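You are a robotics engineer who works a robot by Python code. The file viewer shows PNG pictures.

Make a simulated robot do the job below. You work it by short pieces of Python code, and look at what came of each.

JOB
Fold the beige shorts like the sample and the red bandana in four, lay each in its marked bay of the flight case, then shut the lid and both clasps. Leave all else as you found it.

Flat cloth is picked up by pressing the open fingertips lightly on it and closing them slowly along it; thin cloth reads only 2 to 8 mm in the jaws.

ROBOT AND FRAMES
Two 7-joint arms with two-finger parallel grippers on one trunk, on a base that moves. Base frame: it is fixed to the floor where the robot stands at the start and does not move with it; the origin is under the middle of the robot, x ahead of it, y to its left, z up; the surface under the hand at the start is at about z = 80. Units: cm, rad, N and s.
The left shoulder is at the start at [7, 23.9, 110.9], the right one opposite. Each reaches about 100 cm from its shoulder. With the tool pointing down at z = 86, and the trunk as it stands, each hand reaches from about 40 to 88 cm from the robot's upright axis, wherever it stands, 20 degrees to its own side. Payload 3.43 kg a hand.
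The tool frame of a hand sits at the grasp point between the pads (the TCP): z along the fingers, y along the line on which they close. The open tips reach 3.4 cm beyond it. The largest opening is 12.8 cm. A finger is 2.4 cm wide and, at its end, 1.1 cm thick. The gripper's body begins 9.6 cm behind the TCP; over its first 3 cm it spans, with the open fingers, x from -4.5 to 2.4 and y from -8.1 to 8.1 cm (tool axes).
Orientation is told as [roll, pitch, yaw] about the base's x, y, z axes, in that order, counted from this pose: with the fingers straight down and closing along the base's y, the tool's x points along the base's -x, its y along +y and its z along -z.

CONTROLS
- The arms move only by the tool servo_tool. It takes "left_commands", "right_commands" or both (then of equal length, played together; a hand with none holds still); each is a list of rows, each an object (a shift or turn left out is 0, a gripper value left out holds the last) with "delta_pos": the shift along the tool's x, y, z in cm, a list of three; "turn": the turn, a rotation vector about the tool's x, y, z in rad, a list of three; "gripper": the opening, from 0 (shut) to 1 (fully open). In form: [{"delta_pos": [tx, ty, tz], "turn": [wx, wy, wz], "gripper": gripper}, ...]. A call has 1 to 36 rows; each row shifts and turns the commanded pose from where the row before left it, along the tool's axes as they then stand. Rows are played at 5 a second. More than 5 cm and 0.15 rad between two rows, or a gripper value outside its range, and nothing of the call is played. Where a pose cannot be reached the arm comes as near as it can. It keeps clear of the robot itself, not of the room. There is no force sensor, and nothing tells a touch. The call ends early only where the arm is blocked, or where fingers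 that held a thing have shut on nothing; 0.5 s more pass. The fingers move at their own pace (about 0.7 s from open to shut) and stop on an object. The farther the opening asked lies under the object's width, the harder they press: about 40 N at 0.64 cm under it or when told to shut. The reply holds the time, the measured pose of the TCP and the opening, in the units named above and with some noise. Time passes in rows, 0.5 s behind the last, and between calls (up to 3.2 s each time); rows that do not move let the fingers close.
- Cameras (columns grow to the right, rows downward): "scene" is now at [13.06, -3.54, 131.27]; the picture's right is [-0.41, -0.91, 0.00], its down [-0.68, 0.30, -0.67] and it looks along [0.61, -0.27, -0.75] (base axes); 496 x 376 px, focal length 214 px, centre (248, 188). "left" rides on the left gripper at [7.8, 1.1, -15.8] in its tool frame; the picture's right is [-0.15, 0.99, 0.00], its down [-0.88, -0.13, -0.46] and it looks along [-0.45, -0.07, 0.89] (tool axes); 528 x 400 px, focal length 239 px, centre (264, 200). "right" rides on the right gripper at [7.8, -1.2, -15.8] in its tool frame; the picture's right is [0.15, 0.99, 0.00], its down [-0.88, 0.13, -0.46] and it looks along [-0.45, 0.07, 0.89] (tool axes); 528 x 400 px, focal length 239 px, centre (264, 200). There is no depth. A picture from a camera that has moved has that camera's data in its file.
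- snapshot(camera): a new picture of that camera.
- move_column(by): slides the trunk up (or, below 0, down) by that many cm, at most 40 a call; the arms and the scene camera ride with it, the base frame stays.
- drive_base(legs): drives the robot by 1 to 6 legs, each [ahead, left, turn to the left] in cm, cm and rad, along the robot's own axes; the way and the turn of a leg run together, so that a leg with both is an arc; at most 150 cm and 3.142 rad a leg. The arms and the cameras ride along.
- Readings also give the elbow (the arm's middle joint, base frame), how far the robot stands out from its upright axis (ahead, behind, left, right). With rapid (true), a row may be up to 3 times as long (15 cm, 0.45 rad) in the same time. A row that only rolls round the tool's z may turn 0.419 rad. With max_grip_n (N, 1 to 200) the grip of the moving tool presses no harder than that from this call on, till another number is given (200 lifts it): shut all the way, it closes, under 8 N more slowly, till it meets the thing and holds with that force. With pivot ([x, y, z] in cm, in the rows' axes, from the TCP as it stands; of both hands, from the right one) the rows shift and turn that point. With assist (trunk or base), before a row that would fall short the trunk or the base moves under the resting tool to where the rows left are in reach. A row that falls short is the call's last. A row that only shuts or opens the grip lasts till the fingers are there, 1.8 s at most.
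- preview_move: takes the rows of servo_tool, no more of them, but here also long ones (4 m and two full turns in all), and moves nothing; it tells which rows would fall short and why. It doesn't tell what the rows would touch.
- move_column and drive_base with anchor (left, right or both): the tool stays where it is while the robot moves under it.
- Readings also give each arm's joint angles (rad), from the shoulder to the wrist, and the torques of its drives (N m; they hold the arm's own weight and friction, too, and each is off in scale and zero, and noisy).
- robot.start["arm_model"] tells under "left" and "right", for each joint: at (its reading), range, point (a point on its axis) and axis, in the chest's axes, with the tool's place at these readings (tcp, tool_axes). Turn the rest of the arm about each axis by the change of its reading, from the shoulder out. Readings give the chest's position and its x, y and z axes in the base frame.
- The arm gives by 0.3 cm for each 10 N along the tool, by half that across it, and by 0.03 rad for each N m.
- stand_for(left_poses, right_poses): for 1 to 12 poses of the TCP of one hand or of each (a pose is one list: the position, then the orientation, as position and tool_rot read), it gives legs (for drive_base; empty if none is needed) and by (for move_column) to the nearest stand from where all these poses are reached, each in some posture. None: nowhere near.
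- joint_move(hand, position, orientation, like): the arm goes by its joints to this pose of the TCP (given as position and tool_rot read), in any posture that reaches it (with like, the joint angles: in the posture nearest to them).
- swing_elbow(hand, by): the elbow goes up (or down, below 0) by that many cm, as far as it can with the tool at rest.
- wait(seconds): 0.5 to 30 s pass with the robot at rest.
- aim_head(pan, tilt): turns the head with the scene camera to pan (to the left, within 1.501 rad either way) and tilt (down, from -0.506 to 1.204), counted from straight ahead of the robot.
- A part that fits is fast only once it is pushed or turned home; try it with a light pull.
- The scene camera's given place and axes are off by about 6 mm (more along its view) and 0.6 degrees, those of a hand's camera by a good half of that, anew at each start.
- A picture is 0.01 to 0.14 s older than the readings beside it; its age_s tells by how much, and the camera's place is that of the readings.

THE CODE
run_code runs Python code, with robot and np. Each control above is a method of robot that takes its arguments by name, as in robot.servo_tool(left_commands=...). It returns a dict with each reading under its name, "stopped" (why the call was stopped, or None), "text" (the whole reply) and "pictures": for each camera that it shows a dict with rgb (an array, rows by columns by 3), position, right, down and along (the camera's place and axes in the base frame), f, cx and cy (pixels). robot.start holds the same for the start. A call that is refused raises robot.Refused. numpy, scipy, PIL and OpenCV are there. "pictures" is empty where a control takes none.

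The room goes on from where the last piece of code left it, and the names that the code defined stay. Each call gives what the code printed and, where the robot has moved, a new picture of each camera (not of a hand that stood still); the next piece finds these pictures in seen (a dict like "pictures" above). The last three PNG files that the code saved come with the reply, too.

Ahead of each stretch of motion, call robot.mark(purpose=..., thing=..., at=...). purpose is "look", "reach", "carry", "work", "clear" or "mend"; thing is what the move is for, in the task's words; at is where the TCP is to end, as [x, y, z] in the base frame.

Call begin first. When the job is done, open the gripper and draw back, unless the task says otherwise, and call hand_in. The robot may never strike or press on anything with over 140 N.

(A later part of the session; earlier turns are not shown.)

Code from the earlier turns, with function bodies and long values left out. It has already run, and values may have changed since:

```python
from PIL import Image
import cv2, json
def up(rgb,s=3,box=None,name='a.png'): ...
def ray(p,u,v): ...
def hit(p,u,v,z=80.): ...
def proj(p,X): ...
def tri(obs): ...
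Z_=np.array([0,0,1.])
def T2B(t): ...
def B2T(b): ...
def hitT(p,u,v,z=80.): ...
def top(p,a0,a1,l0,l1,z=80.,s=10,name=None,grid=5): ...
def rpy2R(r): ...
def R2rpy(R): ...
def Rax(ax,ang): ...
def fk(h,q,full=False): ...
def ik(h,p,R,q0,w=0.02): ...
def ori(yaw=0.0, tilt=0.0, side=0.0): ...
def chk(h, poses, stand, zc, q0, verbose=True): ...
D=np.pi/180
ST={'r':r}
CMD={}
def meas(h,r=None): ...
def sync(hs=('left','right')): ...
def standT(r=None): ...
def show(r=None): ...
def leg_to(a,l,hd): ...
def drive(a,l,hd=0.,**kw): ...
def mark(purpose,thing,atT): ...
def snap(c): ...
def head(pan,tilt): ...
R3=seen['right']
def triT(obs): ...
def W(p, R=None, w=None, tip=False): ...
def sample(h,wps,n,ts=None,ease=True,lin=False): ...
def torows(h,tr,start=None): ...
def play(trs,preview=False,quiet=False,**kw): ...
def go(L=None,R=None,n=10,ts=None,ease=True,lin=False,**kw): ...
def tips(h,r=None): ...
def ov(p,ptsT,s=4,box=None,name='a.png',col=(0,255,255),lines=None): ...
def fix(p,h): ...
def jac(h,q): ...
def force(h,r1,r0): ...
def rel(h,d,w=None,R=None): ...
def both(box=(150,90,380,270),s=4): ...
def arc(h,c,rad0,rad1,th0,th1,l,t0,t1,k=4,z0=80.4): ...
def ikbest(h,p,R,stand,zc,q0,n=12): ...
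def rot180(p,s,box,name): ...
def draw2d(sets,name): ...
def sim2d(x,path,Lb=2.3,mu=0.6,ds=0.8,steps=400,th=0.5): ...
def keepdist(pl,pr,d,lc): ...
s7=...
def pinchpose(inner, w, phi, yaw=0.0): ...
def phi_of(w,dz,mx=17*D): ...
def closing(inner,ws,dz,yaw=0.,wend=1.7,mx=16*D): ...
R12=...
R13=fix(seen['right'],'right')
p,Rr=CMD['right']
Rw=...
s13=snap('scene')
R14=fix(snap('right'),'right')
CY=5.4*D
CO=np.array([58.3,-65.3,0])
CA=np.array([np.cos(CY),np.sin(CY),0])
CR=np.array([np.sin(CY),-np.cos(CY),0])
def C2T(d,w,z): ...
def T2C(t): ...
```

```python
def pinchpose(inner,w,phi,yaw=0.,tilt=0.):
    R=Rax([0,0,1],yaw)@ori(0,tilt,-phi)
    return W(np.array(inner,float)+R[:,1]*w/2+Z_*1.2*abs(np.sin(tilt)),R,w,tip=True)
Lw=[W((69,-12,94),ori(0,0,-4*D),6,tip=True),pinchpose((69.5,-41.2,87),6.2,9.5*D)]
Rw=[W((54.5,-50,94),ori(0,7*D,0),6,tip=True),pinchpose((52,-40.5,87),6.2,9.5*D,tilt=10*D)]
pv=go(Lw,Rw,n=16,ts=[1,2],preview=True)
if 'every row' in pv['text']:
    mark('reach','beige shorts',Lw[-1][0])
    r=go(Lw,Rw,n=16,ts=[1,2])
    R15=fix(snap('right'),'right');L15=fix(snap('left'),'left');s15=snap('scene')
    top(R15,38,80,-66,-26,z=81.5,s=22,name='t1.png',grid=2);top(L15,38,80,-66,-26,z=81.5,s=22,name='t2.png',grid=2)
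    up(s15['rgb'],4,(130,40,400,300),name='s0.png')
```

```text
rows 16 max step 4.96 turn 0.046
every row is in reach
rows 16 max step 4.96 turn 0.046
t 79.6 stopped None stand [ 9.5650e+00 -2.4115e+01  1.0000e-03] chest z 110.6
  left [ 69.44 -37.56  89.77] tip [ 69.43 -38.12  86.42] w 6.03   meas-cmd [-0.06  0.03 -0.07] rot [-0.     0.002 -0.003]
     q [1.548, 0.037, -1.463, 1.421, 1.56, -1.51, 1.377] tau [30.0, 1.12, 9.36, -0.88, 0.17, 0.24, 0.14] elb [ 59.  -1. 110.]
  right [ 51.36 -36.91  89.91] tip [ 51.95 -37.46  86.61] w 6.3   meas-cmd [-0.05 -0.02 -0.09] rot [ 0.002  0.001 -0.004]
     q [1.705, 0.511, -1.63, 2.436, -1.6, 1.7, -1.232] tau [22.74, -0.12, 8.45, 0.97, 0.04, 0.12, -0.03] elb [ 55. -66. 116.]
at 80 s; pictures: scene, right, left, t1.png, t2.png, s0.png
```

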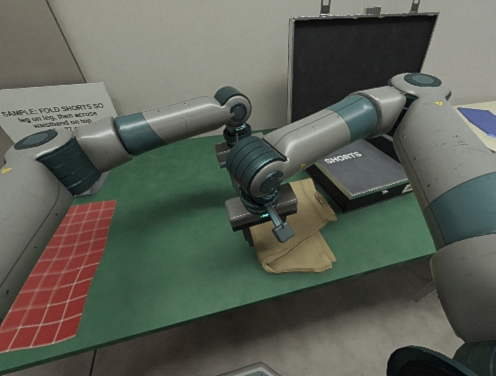

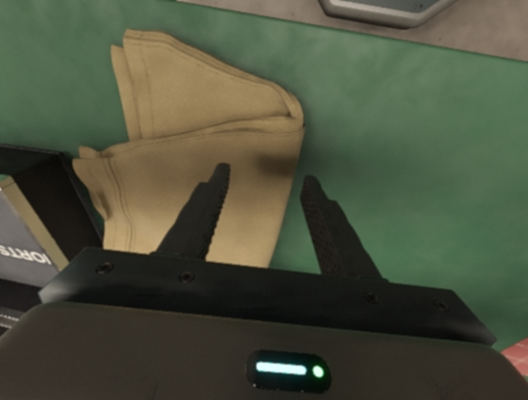

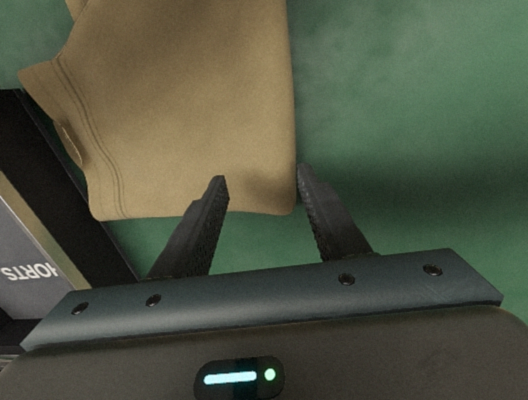

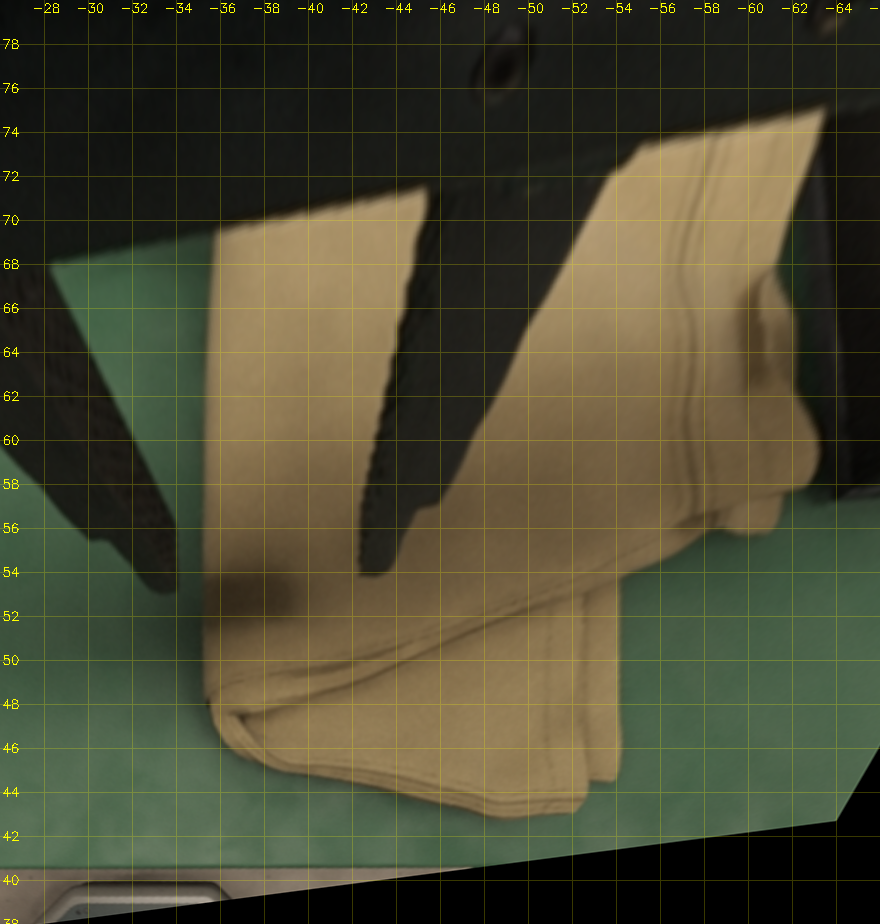

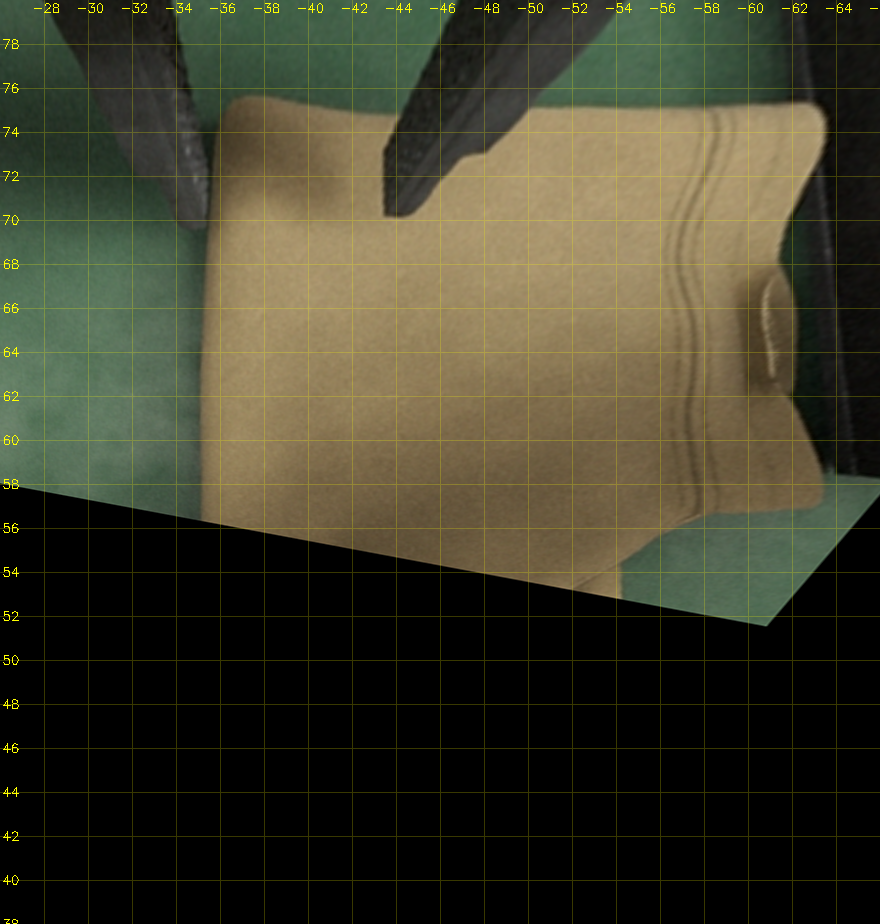

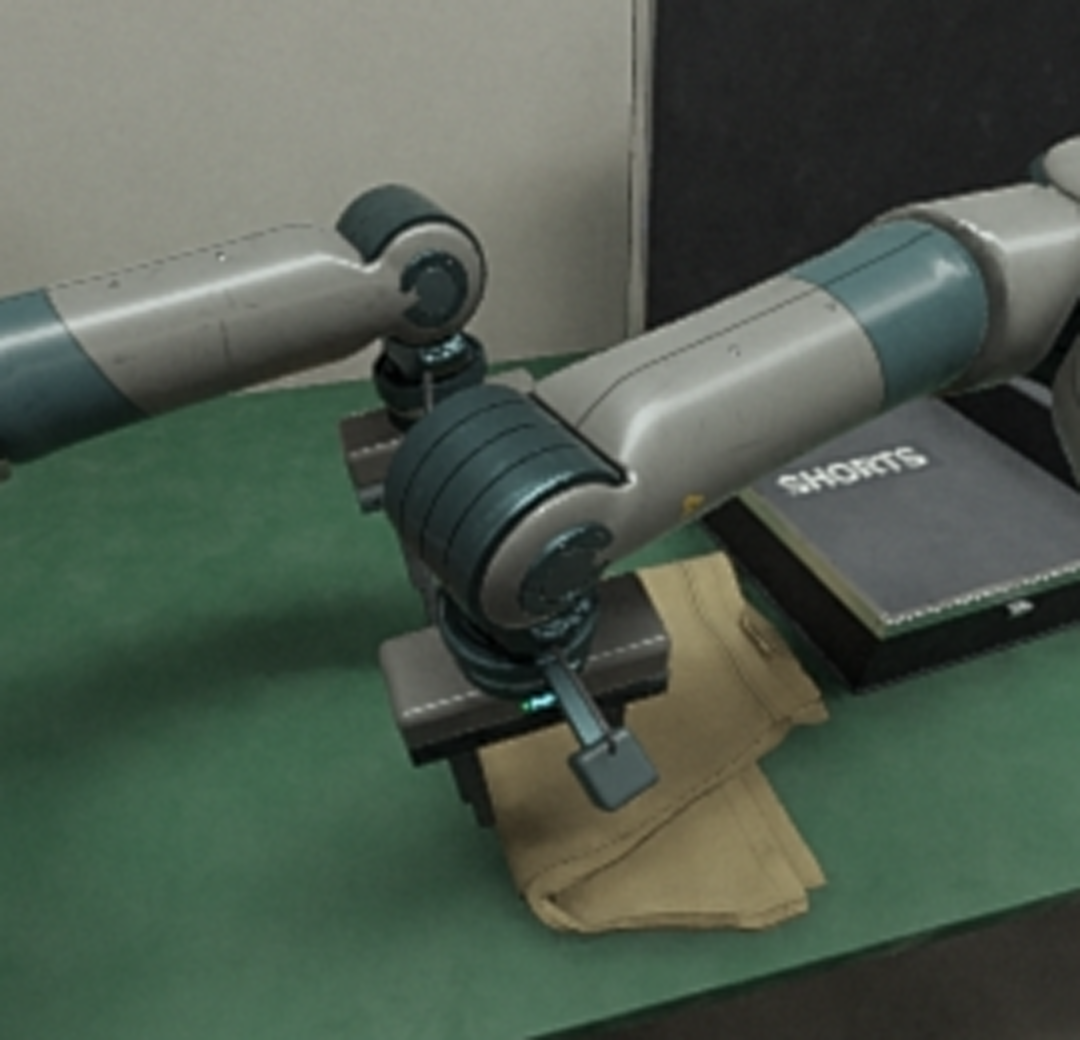

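```python
rfree=r
innL=np.array([69.5,-40.7,81.45]);innR=np.array([52.2,-40.5,81.45])
Lw=[pinchpose(innL,6.2,phi_of(6.2,1.2))];Rw=[pinchpose(innR,6.2,phi_of(6.2,1.2),tilt=10*D)]
mark('reach','beige shorts',Lw[-1][0])
r=go(Lw,Rw,n=7);print(force('left',r,rfree),force('right',r,rfree))
both((140,70,380,270))
```

```text
rows 7 max step 1.03 turn 0.002
t 81.5 stopped None stand [ 9.5650e+00 -2.4115e+01  1.0000e-03] chest z 110.6
  left [ 69.46 -37.07  84.26] tip [ 69.44 -37.66  80.91] w 6.03   meas-cmd [-0.04 -0.02  0.  ] rot [ 0.002  0.005 -0.003]
     q [1.466, 0.054, -1.497, 1.433, 1.494, -1.452, 1.365] tau [29.7, 0.22, 8.91, -0.5, 0.1, 0.27, 0.15] elb [ 59.  -1. 106.]
  right [ 51.58 -36.87  84.31] tip [ 52.15 -37.45  81.01] w 6.3   meas-cmd [-0.03 -0.01 -0.11] rot [ 0.002  0.006 -0.003]
     q [1.595, 0.501, -1.714, 2.423, -1.758, 1.689, -1.227] tau [22.12, 0.94, 8.34, 2.16, -0.07, 0.06, -0.06] elb [ 56. -65. 111.]
[0.6 1.  0.7] [ 2.   1.9 -0.7]
at 82 s; pictures: scene, right, left, hands.png
```

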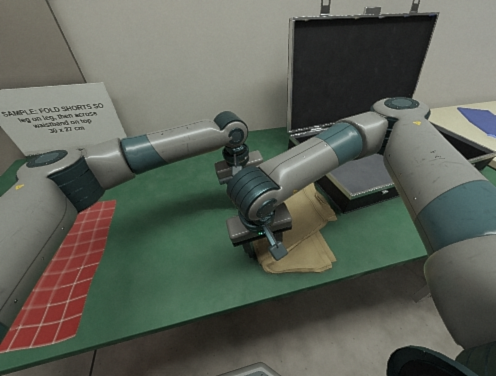

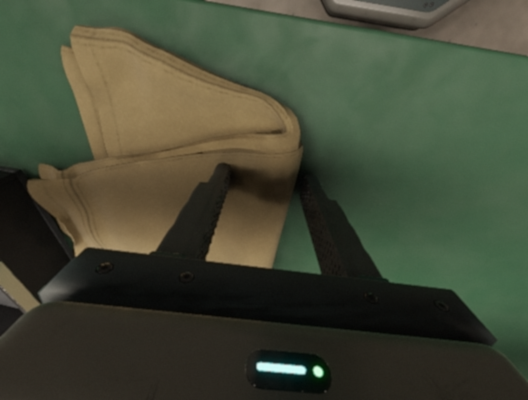

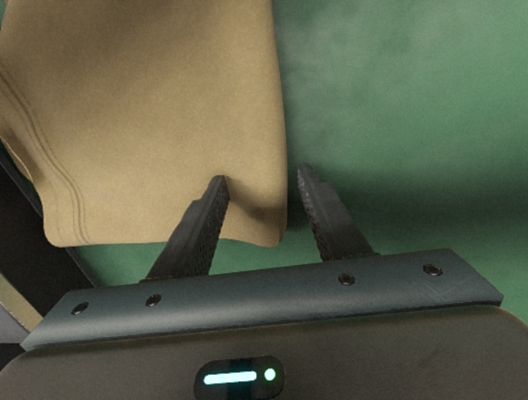

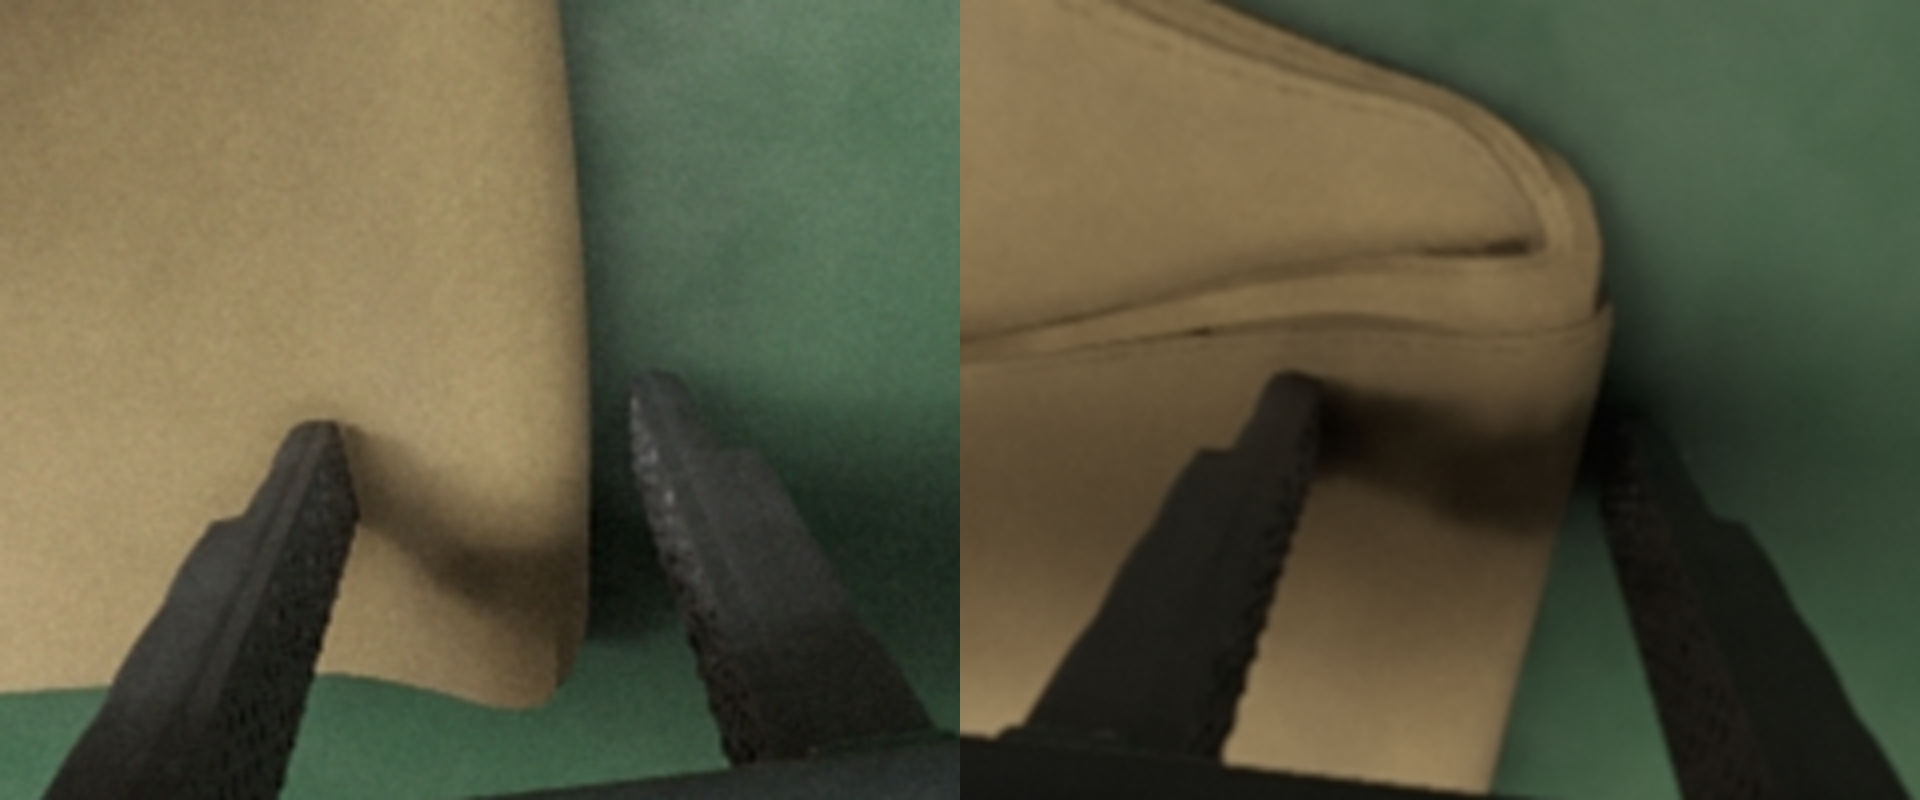

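```python
innL[2]=81.05;innR[2]=81.1
r=go([pinchpose(innL,6.2,phi_of(6.2,0.95))],[pinchpose(innR,6.2,phi_of(6.2,0.95),tilt=10*D)],n=2)
print(force('left',r,rfree),force('right',r,rfree))
```

```text
rows 2 max step 0.14 turn 0.018
t 82.7 stopped None stand [ 9.5650e+00 -2.4115e+01  1.0000e-03] chest z 110.56
  left [ 69.46 -37.14  84.02] tip [ 69.47 -37.62  80.65] w 6.03   meas-cmd [-0.04  0.02  0.03] rot [-0.003 -0.002 -0.003]
     q [1.487, 0.037, -1.531, 1.417, 1.504, -1.454, 1.372] tau [29.33, -0.96, 8.55, -0.47, 0.16, 0.26, 0.12] elb [ 59.  -1. 107.]
  right [ 51.57 -36.92  84.12] tip [ 52.16 -37.39  80.8 ] w 6.3   meas-cmd [-0.04  0.05 -0.08] rot [-0.001 -0.    -0.003]
     q [1.587, 0.524, -1.707, 2.436, -1.78, 1.669, -1.232] tau [21.55, 0.17, 7.79, 2.02, -0.07, 0.13, 0.02] elb [ 55. -66. 111.]
[0.8 2.5 1.8] [2.  0.9 1.4]
at 83 s; pictures: scene
```

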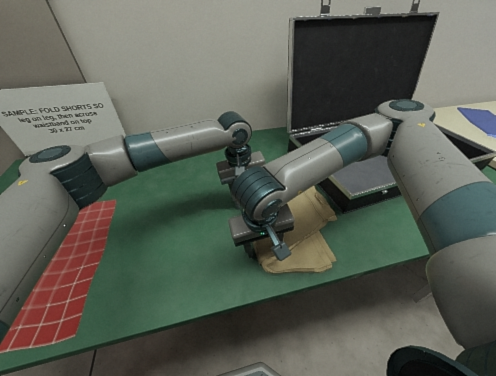

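```python
def closing(inner,ws,dz,yaw=0.,wend=1.7,mx=16*D,tilt=0.):
    tr=[]
    for w in ws:
        wg=max(w,wend);p,R,_=pinchpose(inner,wg,phi_of(wg,dz,mx),yaw,tilt);tr.append((p,R,w/12.8))
    return tr
innL[2]=80.8;innR[2]=80.85
ws=[6.2,5.7,5.2,4.7,4.2,3.7,3.2,2.7,2.2,1.7,1.0,0,0]
mark('work','beige shorts',CMD['left'][0]+np.array([0,-2,0]))
r=play({'left':closing(innL,ws,0.8,mx=13*D),'right':closing(innR,ws,0.8,mx=13*D,tilt=10*D)})
print(force('left',r,rfree),force('right',r,rfree))
both((130,50,380,270))
```

```text
rows 13 max step 0.25 turn 0.024
t 85.9 stopped None stand [ 9.5650e+00 -2.4115e+01  1.0000e-03] chest z 110.6
  left [ 69.39 -39.    84.22] tip [ 69.37 -39.76  80.91] w 1.29   meas-cmd [-0.11  0.11  0.3 ] rot [ 0.002  0.003 -0.005]
     q [1.459, 0.033, -1.497, 1.41, 1.497, -1.401, 1.358] tau [26.32, -0.5, 6.31, -1.09, -0.17, 0.58, 0.07] elb [ 59.  -1. 106.]
  right [ 51.61 -38.74  84.41] tip [ 52.21 -39.49  81.15] w 0.99   meas-cmd [-0.    0.17  0.28] rot [ 0.001 -0.004  0.003]
     q [1.614, 0.518, -1.744, 2.435, -1.758, 1.716, -1.243] tau [18.28, 0.84, 5.4, 2.98, 0.93, -0.54, -0.01] elb [ 55. -66. 112.]
[-1.   3.8  8.2] [5.2 2.7 8.3]
at 86 s; pictures: scene, right, left, hands.png
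```

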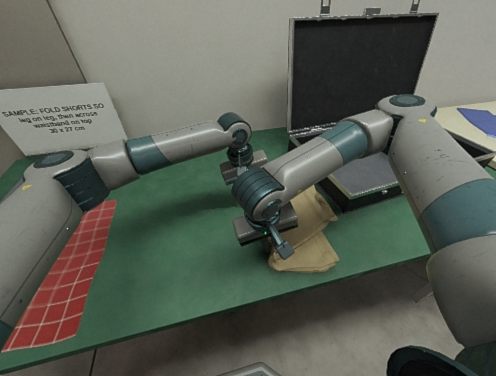

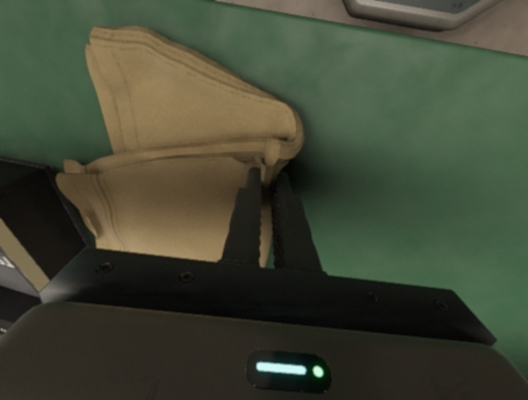

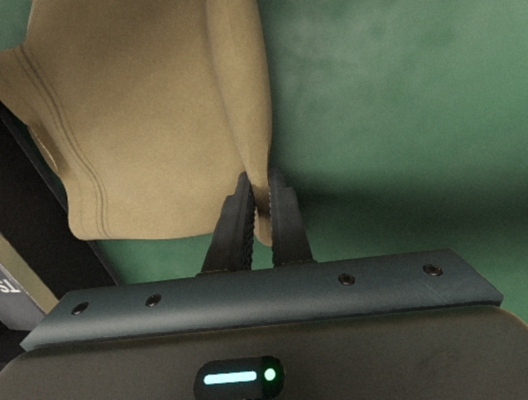

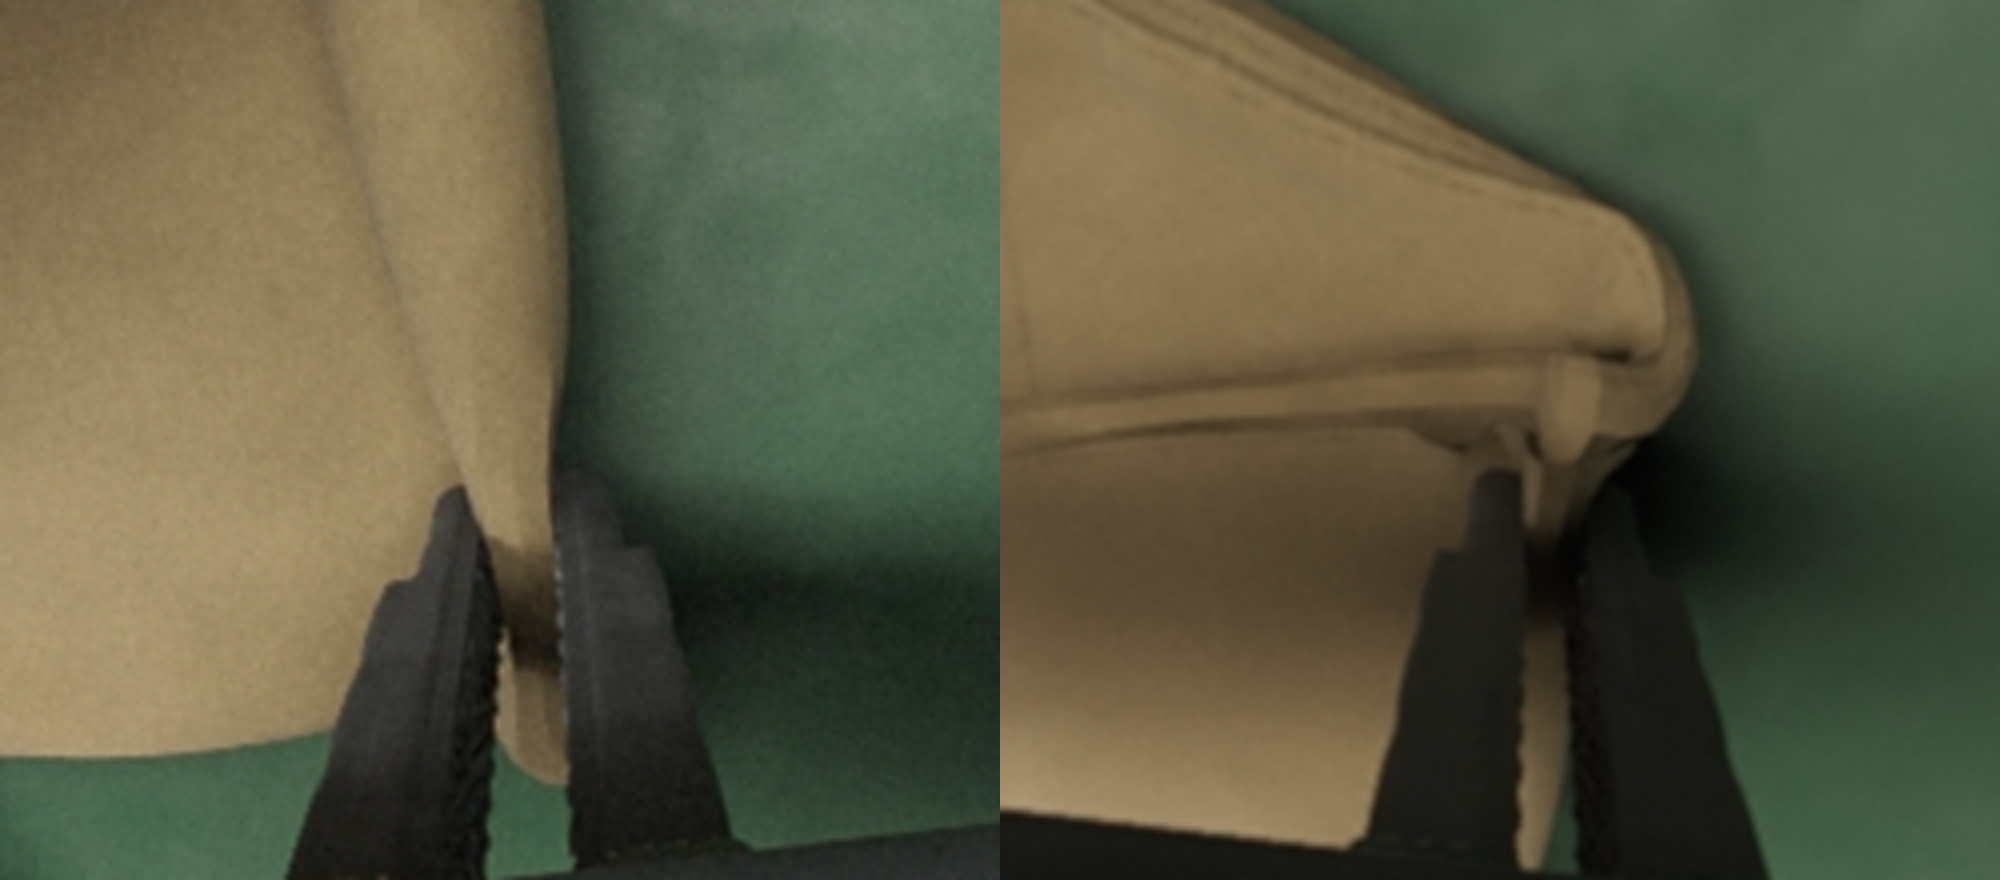

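```python
def tipof(h): p,R=CMD[h];return p+3.4*R[:,2]
tL=tipof('left');tR=tipof('right')
Lw=[W(tL+(0.6,-3,10.5),ori(0,0,-6*D),tip=True)];Rw=[W(tR+(0.4,-3,10.3),ori(0,10*D,-6*D),tip=True)]
mark('carry','beige shorts',Lw[-1][0])
r=go(Lw,Rw,n=7)
rot180(snap('right'),4,(30,0,380,260),'s1.png');rot180(snap('left'),4,(0,20,350,280),'s2.png')
up(snap('scene')['rgb'],6,(200,130,390,300),name='s0.png')
```

```text
rows 7 max step 2.04 turn 0.022
t 88.0 stopped None stand [ 9.5750e+00 -2.4112e+01  1.0000e-03] chest z 110.74
  left [ 70.   -42.57  94.4 ] tip [ 69.98 -42.93  91.02] w 1.2   meas-cmd [-0.1  -0.06 -0.09] rot [-0.     0.005 -0.003]
     q [1.623, -0.127, -1.433, 1.201, 1.599, -1.609, 1.33] tau [32.46, 2.4, 8.74, -1.85, -0.73, 0.28, 0.11] elb [ 59.  -8. 113.]
  right [ 52.03 -42.38  94.39] tip [ 52.62 -42.72  91.06] w 0.87   meas-cmd [ 0.02 -0.06 -0.11] rot [ 0.001 -0.001 -0.   ]
     q [1.785, 0.724, -1.562, 2.47, -1.511, 1.672, -1.408] tau [20.55, -0.62, 8.48, 0.78, 0.75, -0.13, -0.03] elb [ 50. -73. 118.]
at 88 s; pictures: scene, right, left, s1.png, s2.png, s0.png
```

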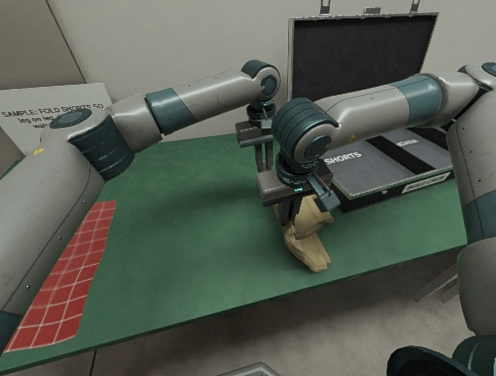

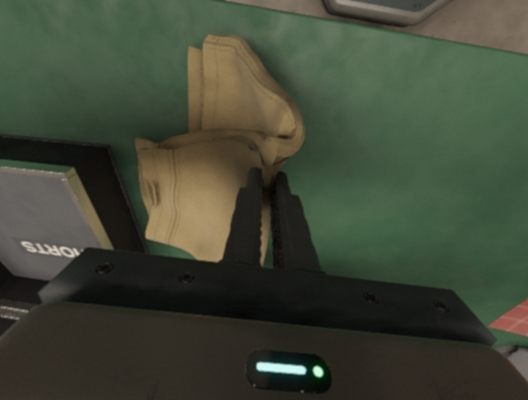

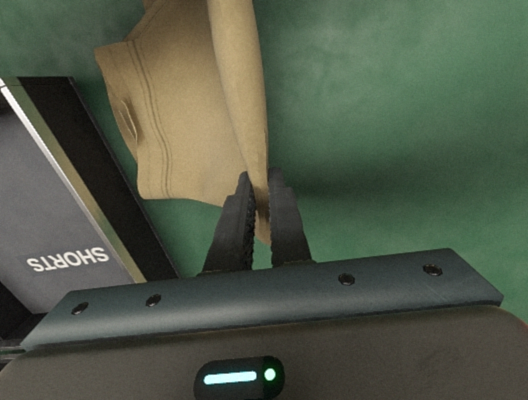

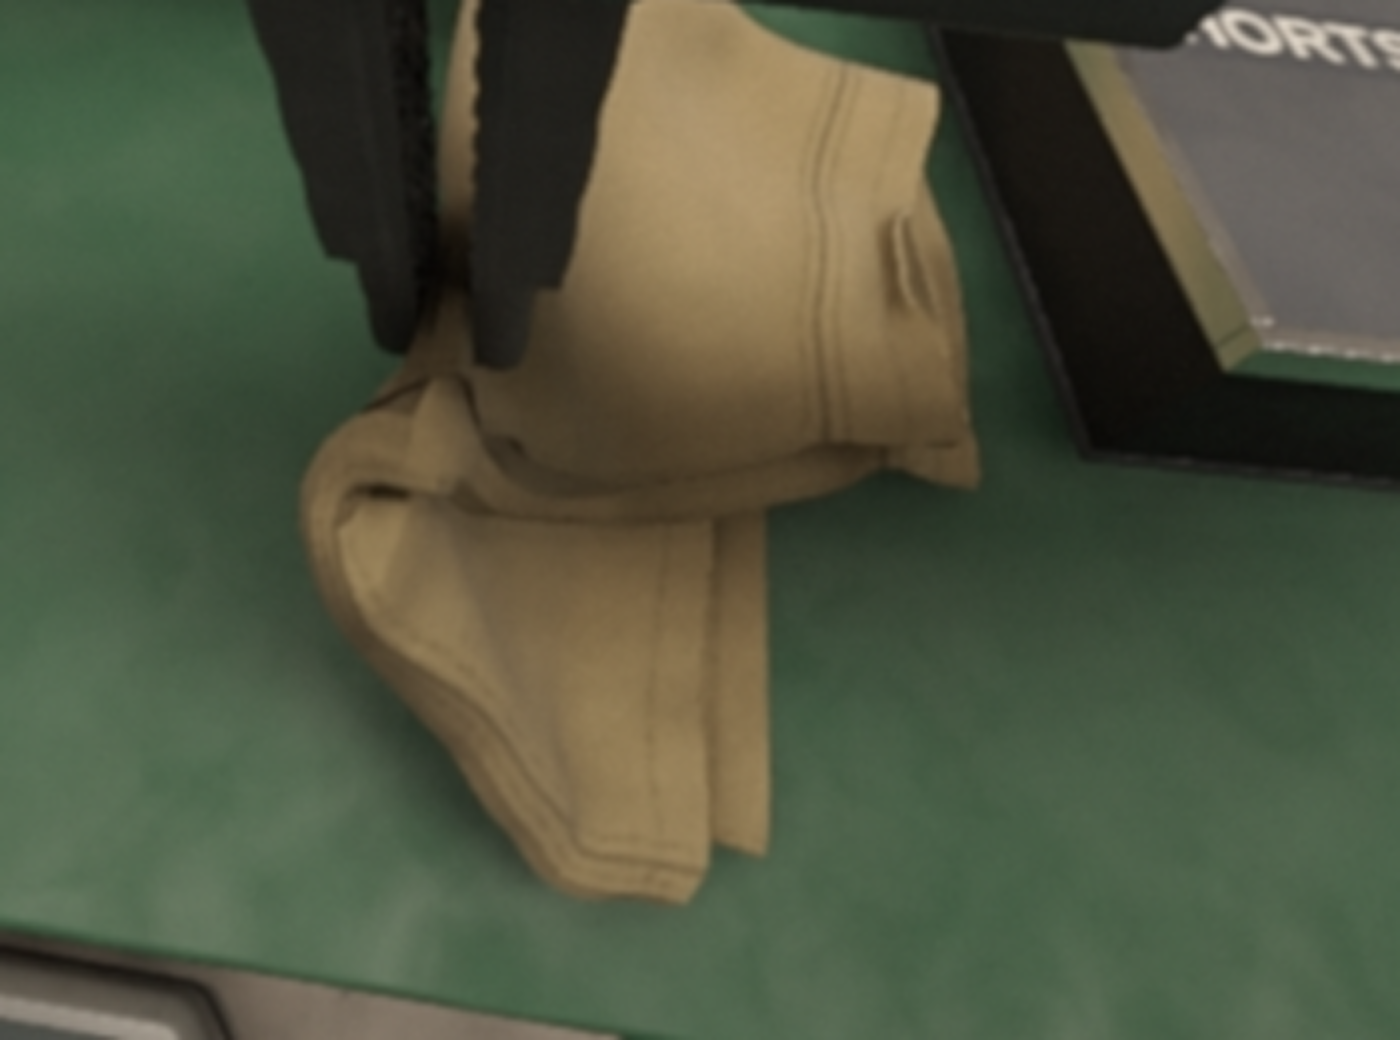

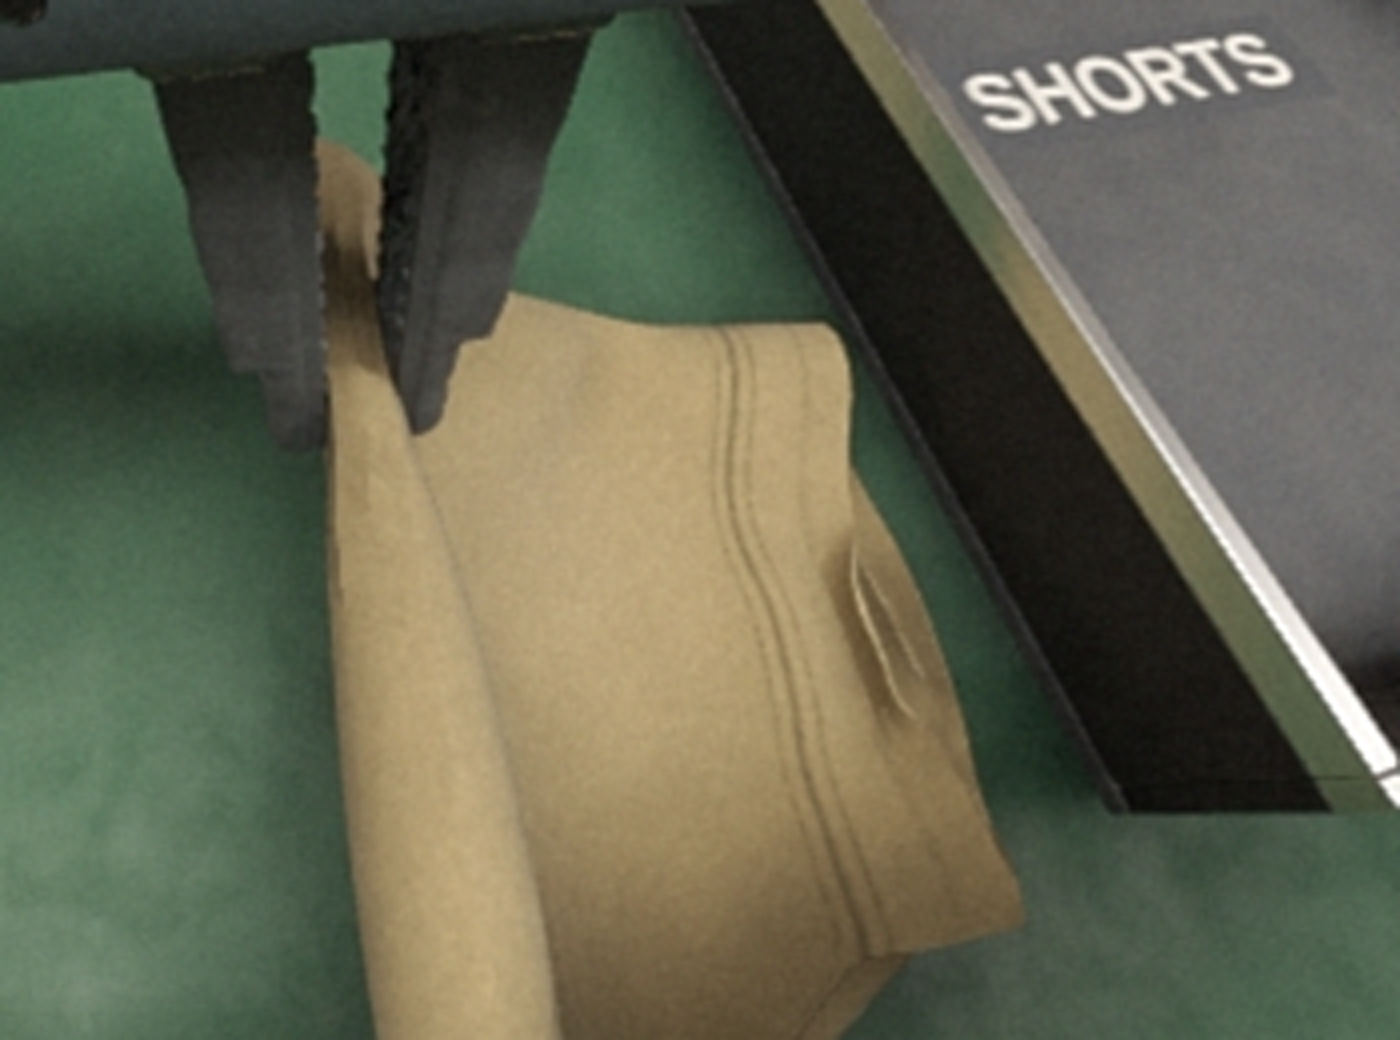

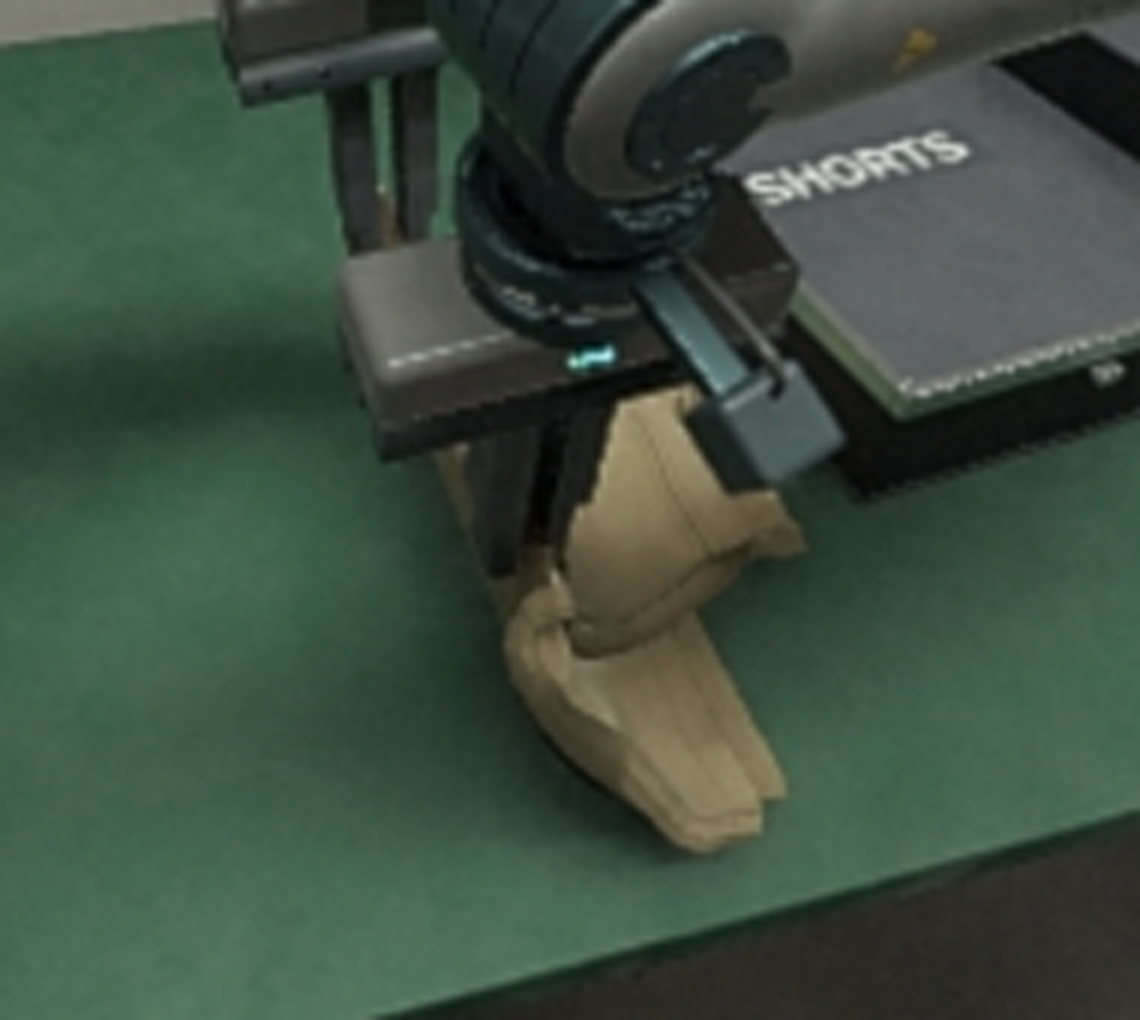

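```python
mark('carry','beige shorts',CMD['left'][0]+np.array([0,0,23]))
ST['r']=r=robot.move_column(by=23);sync();show()
s16=snap('scene')
up(s16['rgb'],3,name='s0.png')
up(np.clip(s13['rgb'].astype(float)*1.8,0,255).astype(np.uint8),6,(330,210,496,340),name='s1.png')
rot180(snap('right'),4,(100,0,380,260),'s2.png')
```

```text
t 91.5 stopped None stand [ 9.5650e+00 -2.4115e+01  1.0000e-03] chest z 133.58
  left [ 70.1 -42.6 117.3] tip [ 70.09 -42.96 113.92] w 1.2   meas-cmd [0. 0. 0.] rot [0. 0. 0.]
     q [1.635, -0.126, -1.449, 1.203, 1.614, -1.595, 1.33] tau [32.54, 2.26, 9.39, -1.98, -0.49, 0.35, 0.21] elb [ 58.  -8. 137.]
  right [ 52.14 -42.37 117.29] tip [ 52.73 -42.71 113.96] w 0.87   meas-cmd [0. 0. 0.] rot [0. 0. 0.]
     q [1.791, 0.723, -1.566, 2.47, -1.508, 1.669, -1.408] tau [21.01, -0.72, 8.87, 0.82, 0.68, -0.07, -0.06] elb [ 50. -73. 141.]
at 93 s; pictures: scene, right, left, s0.png, s1.png, s2.png
```

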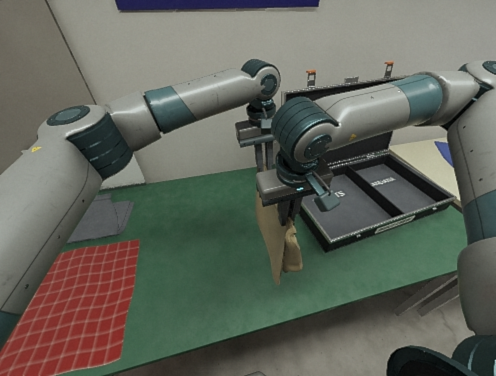

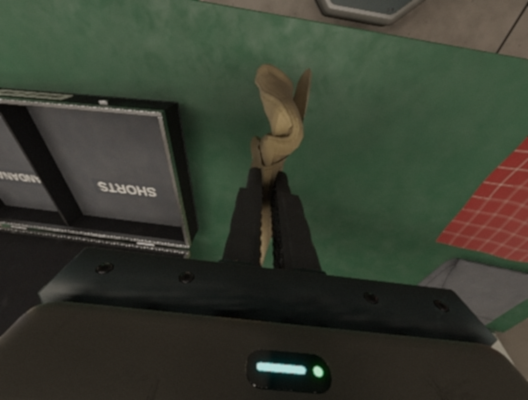

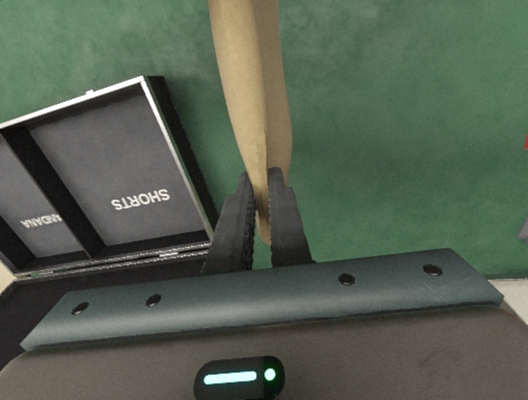

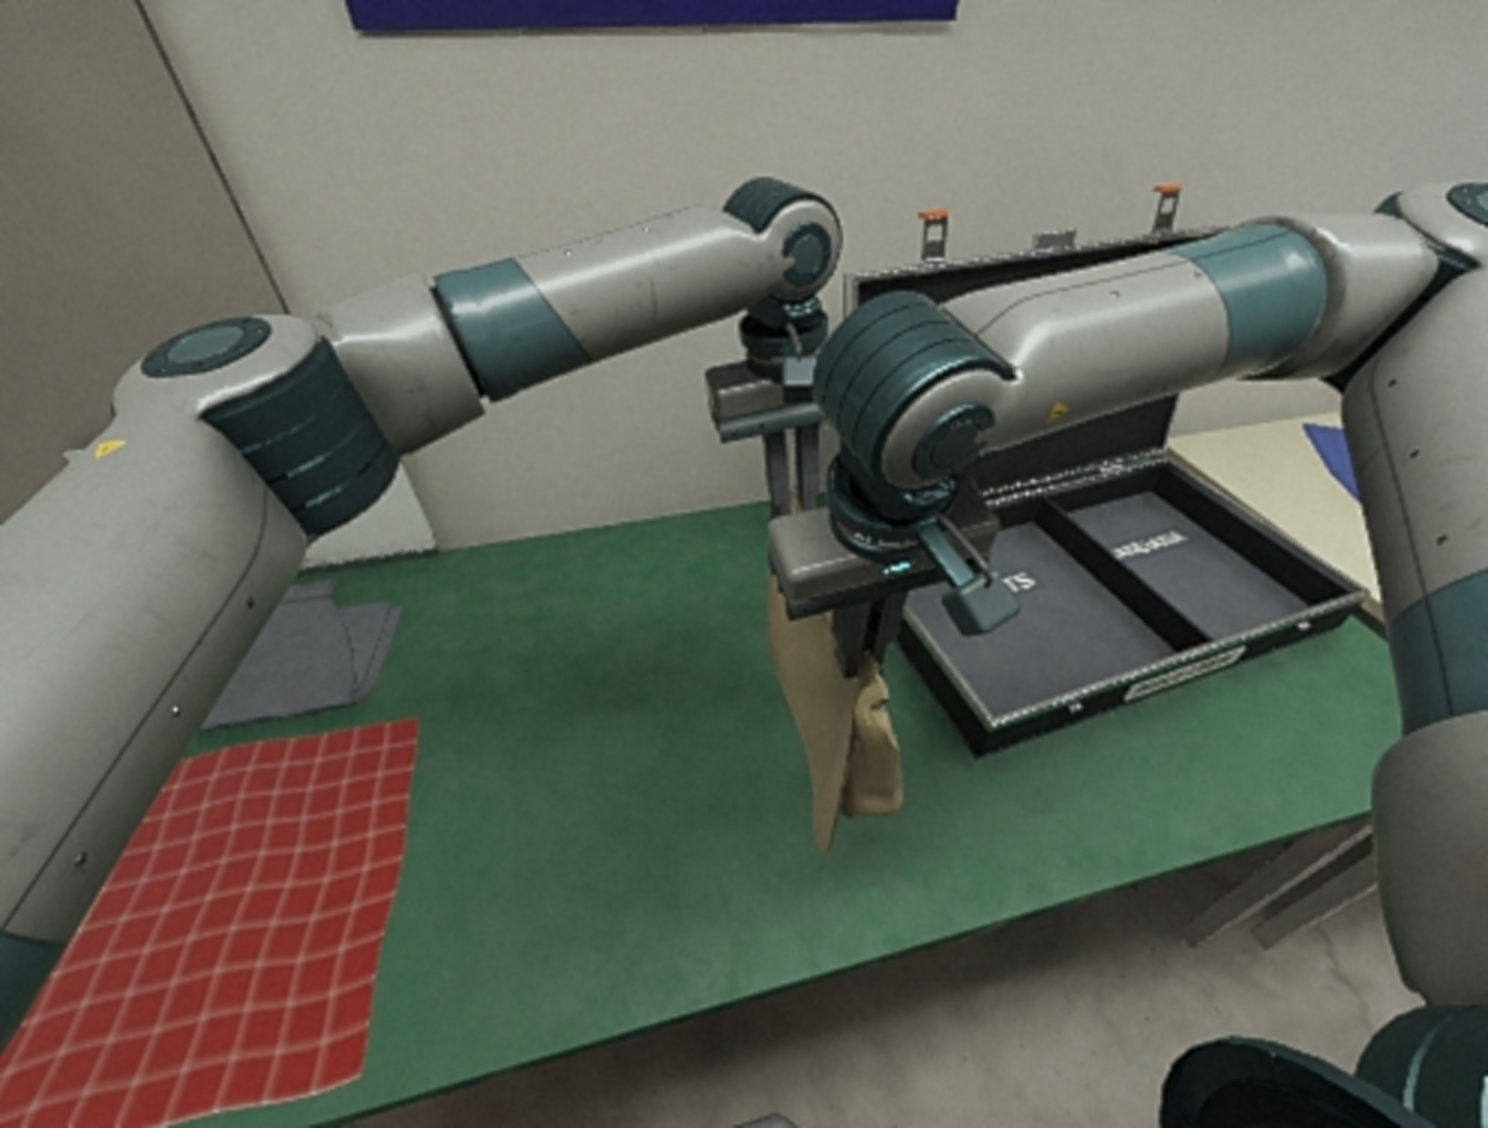

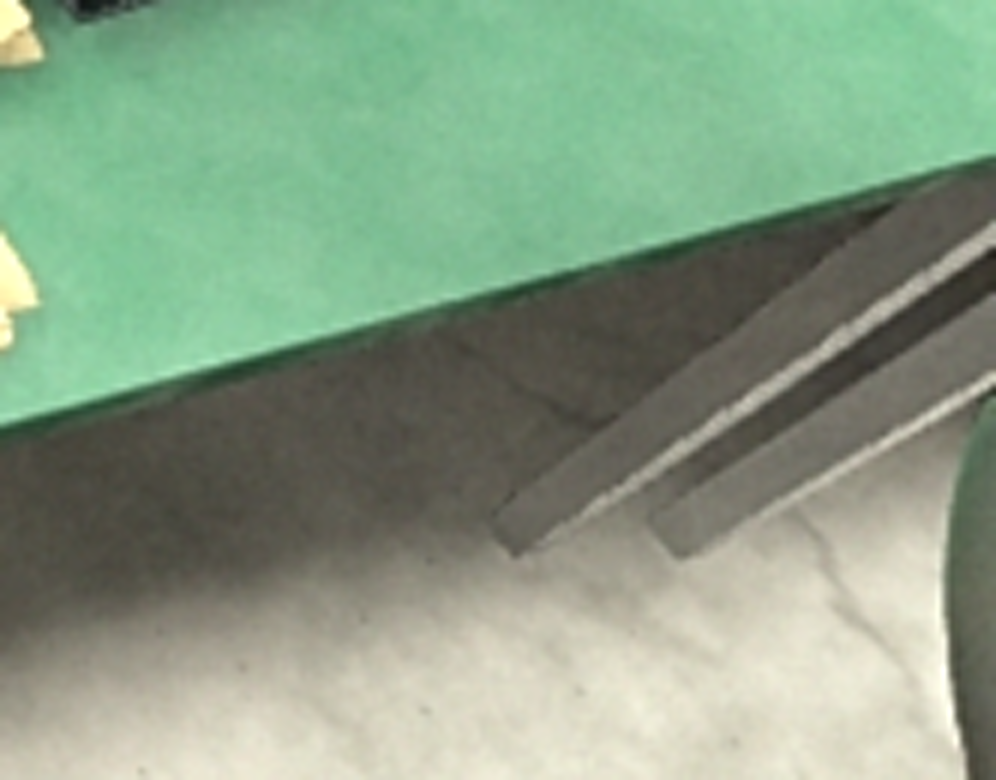

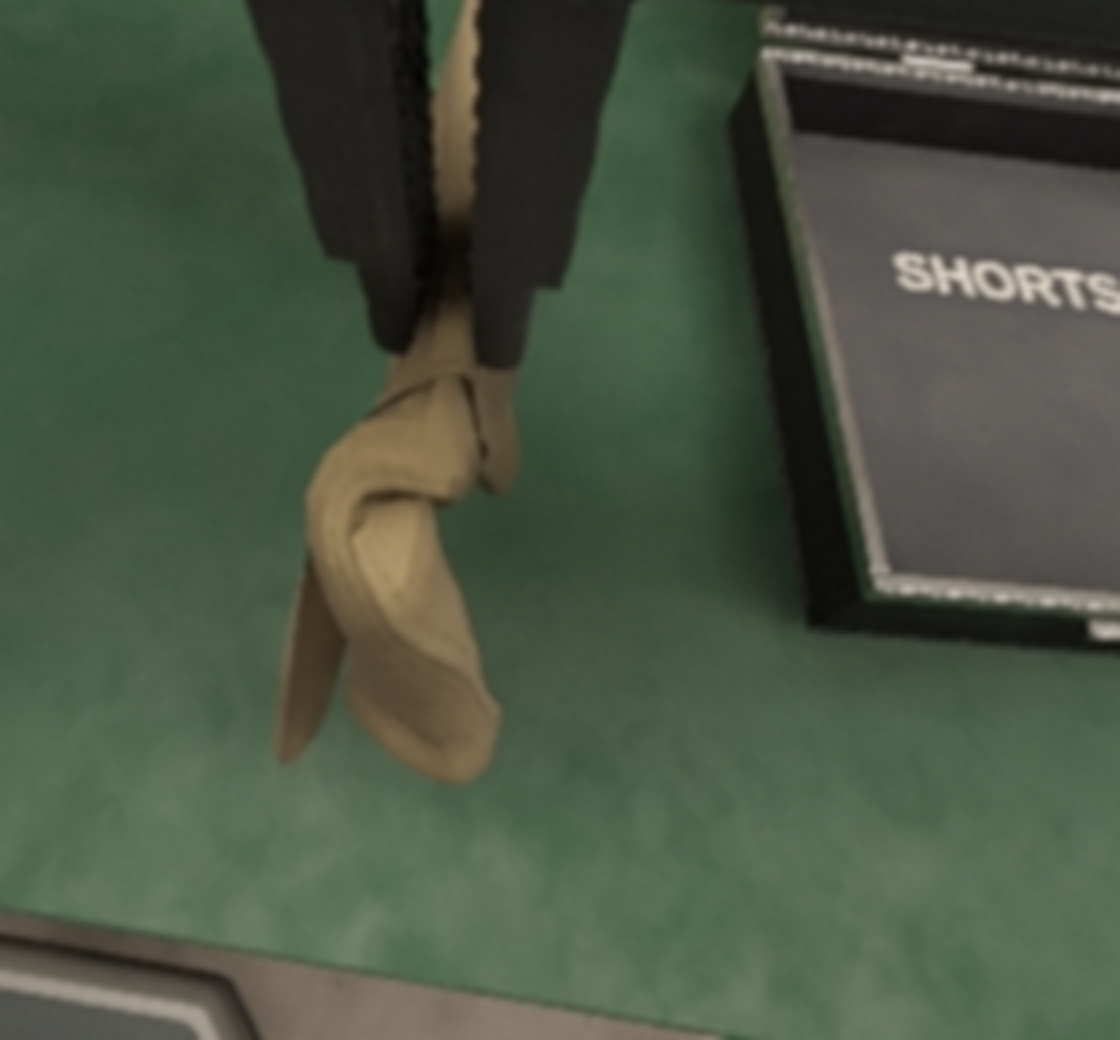

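```python
print('leg',hitT(s13,330+515/6,210+555/6,0),hitT(s13,330+492/6,210+520/6,0))
R16=fix(seen['right'],'right');L16=fix(seen['left'],'left')
def topC(p,d0,d1,w0,w1,z,s=15,name=None,grid=2):
    dd=np.arange(d1,d0,-1/s);ww=np.arange(w0,w1,1/s);Wg,Dg=np.meshgrid(ww,dd)
    X=T2B(CO+Dg[...,None]*CA+Wg[...,None]*CR+Z_*z);uv=proj(p,X).astype(np.float32)
    uv[((X-np.array(p['position']))@np.array(p['along']))<1]=-10
    im=cv2.remap(np.ascontiguousarray(p['rgb']),uv[...,0],uv[...,1],cv2.INTER_CUBIC);o=im.copy()
    for d in np.arange(np.ceil(d0/grid)*grid,d1,grid): y=int((d1-d)*s);cv2.line(o,(0,y),(im.shape[1],y),(255,255,0),1)
    for w in np.arange(np.ceil(w0/grid)*grid,w1,grid): x=int((w-w0)*s);cv2.line(o,(x,0),(x,im.shape[0]),(255,255,0),1)
    im=cv2.addWeighted(im,.82,o,.18,0)
    for d in np.arange(np.ceil(d0/grid)*grid,d1,grid): cv2.putText(im,'%g'%d,(2,int((d1-d)*s)+4),0,.4,(255,255,0),1)
    for w in np.arange(np.ceil(w0/grid)*grid,w1,grid): cv2.putText(im,'%g'%w,(int((w-w0)*s)-7,12),0,.4,(255,255,0),1)
    if name: Image.fromarray(im).save(name)
    return im
topC(L16,-4,42,-4,66,88.4,19,'t0.png');topC(R16,-4,42,-4,66,88.4,19,'t1.png');topC(s16,-4,42,-4,68,88.4,19,'t2.png')
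print('bottom leg corner',triT([(R16,380-290/4,260-765/4),(s16,826/3,850/3)]))
print('top leg corner',triT([(R16,380-465/4,260-782/4),(s16,880/3,813/3)]))
```

```text
leg [  43.1 -130.2    0. ] [  46.3 -130.5    0. ]
bottom leg corner (array([ 46.3, -40.2,  93.8]), [[np.float64(1.8), np.float64(3.2)], [np.float64(1.5), np.float64(1.0)]])
top leg corner (array([ 46.3, -45.4,  98.4]), [[np.float64(5.0), np.float64(5.6)], [np.float64(3.1), np.float64(1.1)]])
at 93 s; pictures: t0.png, t1.png, t2.png
```

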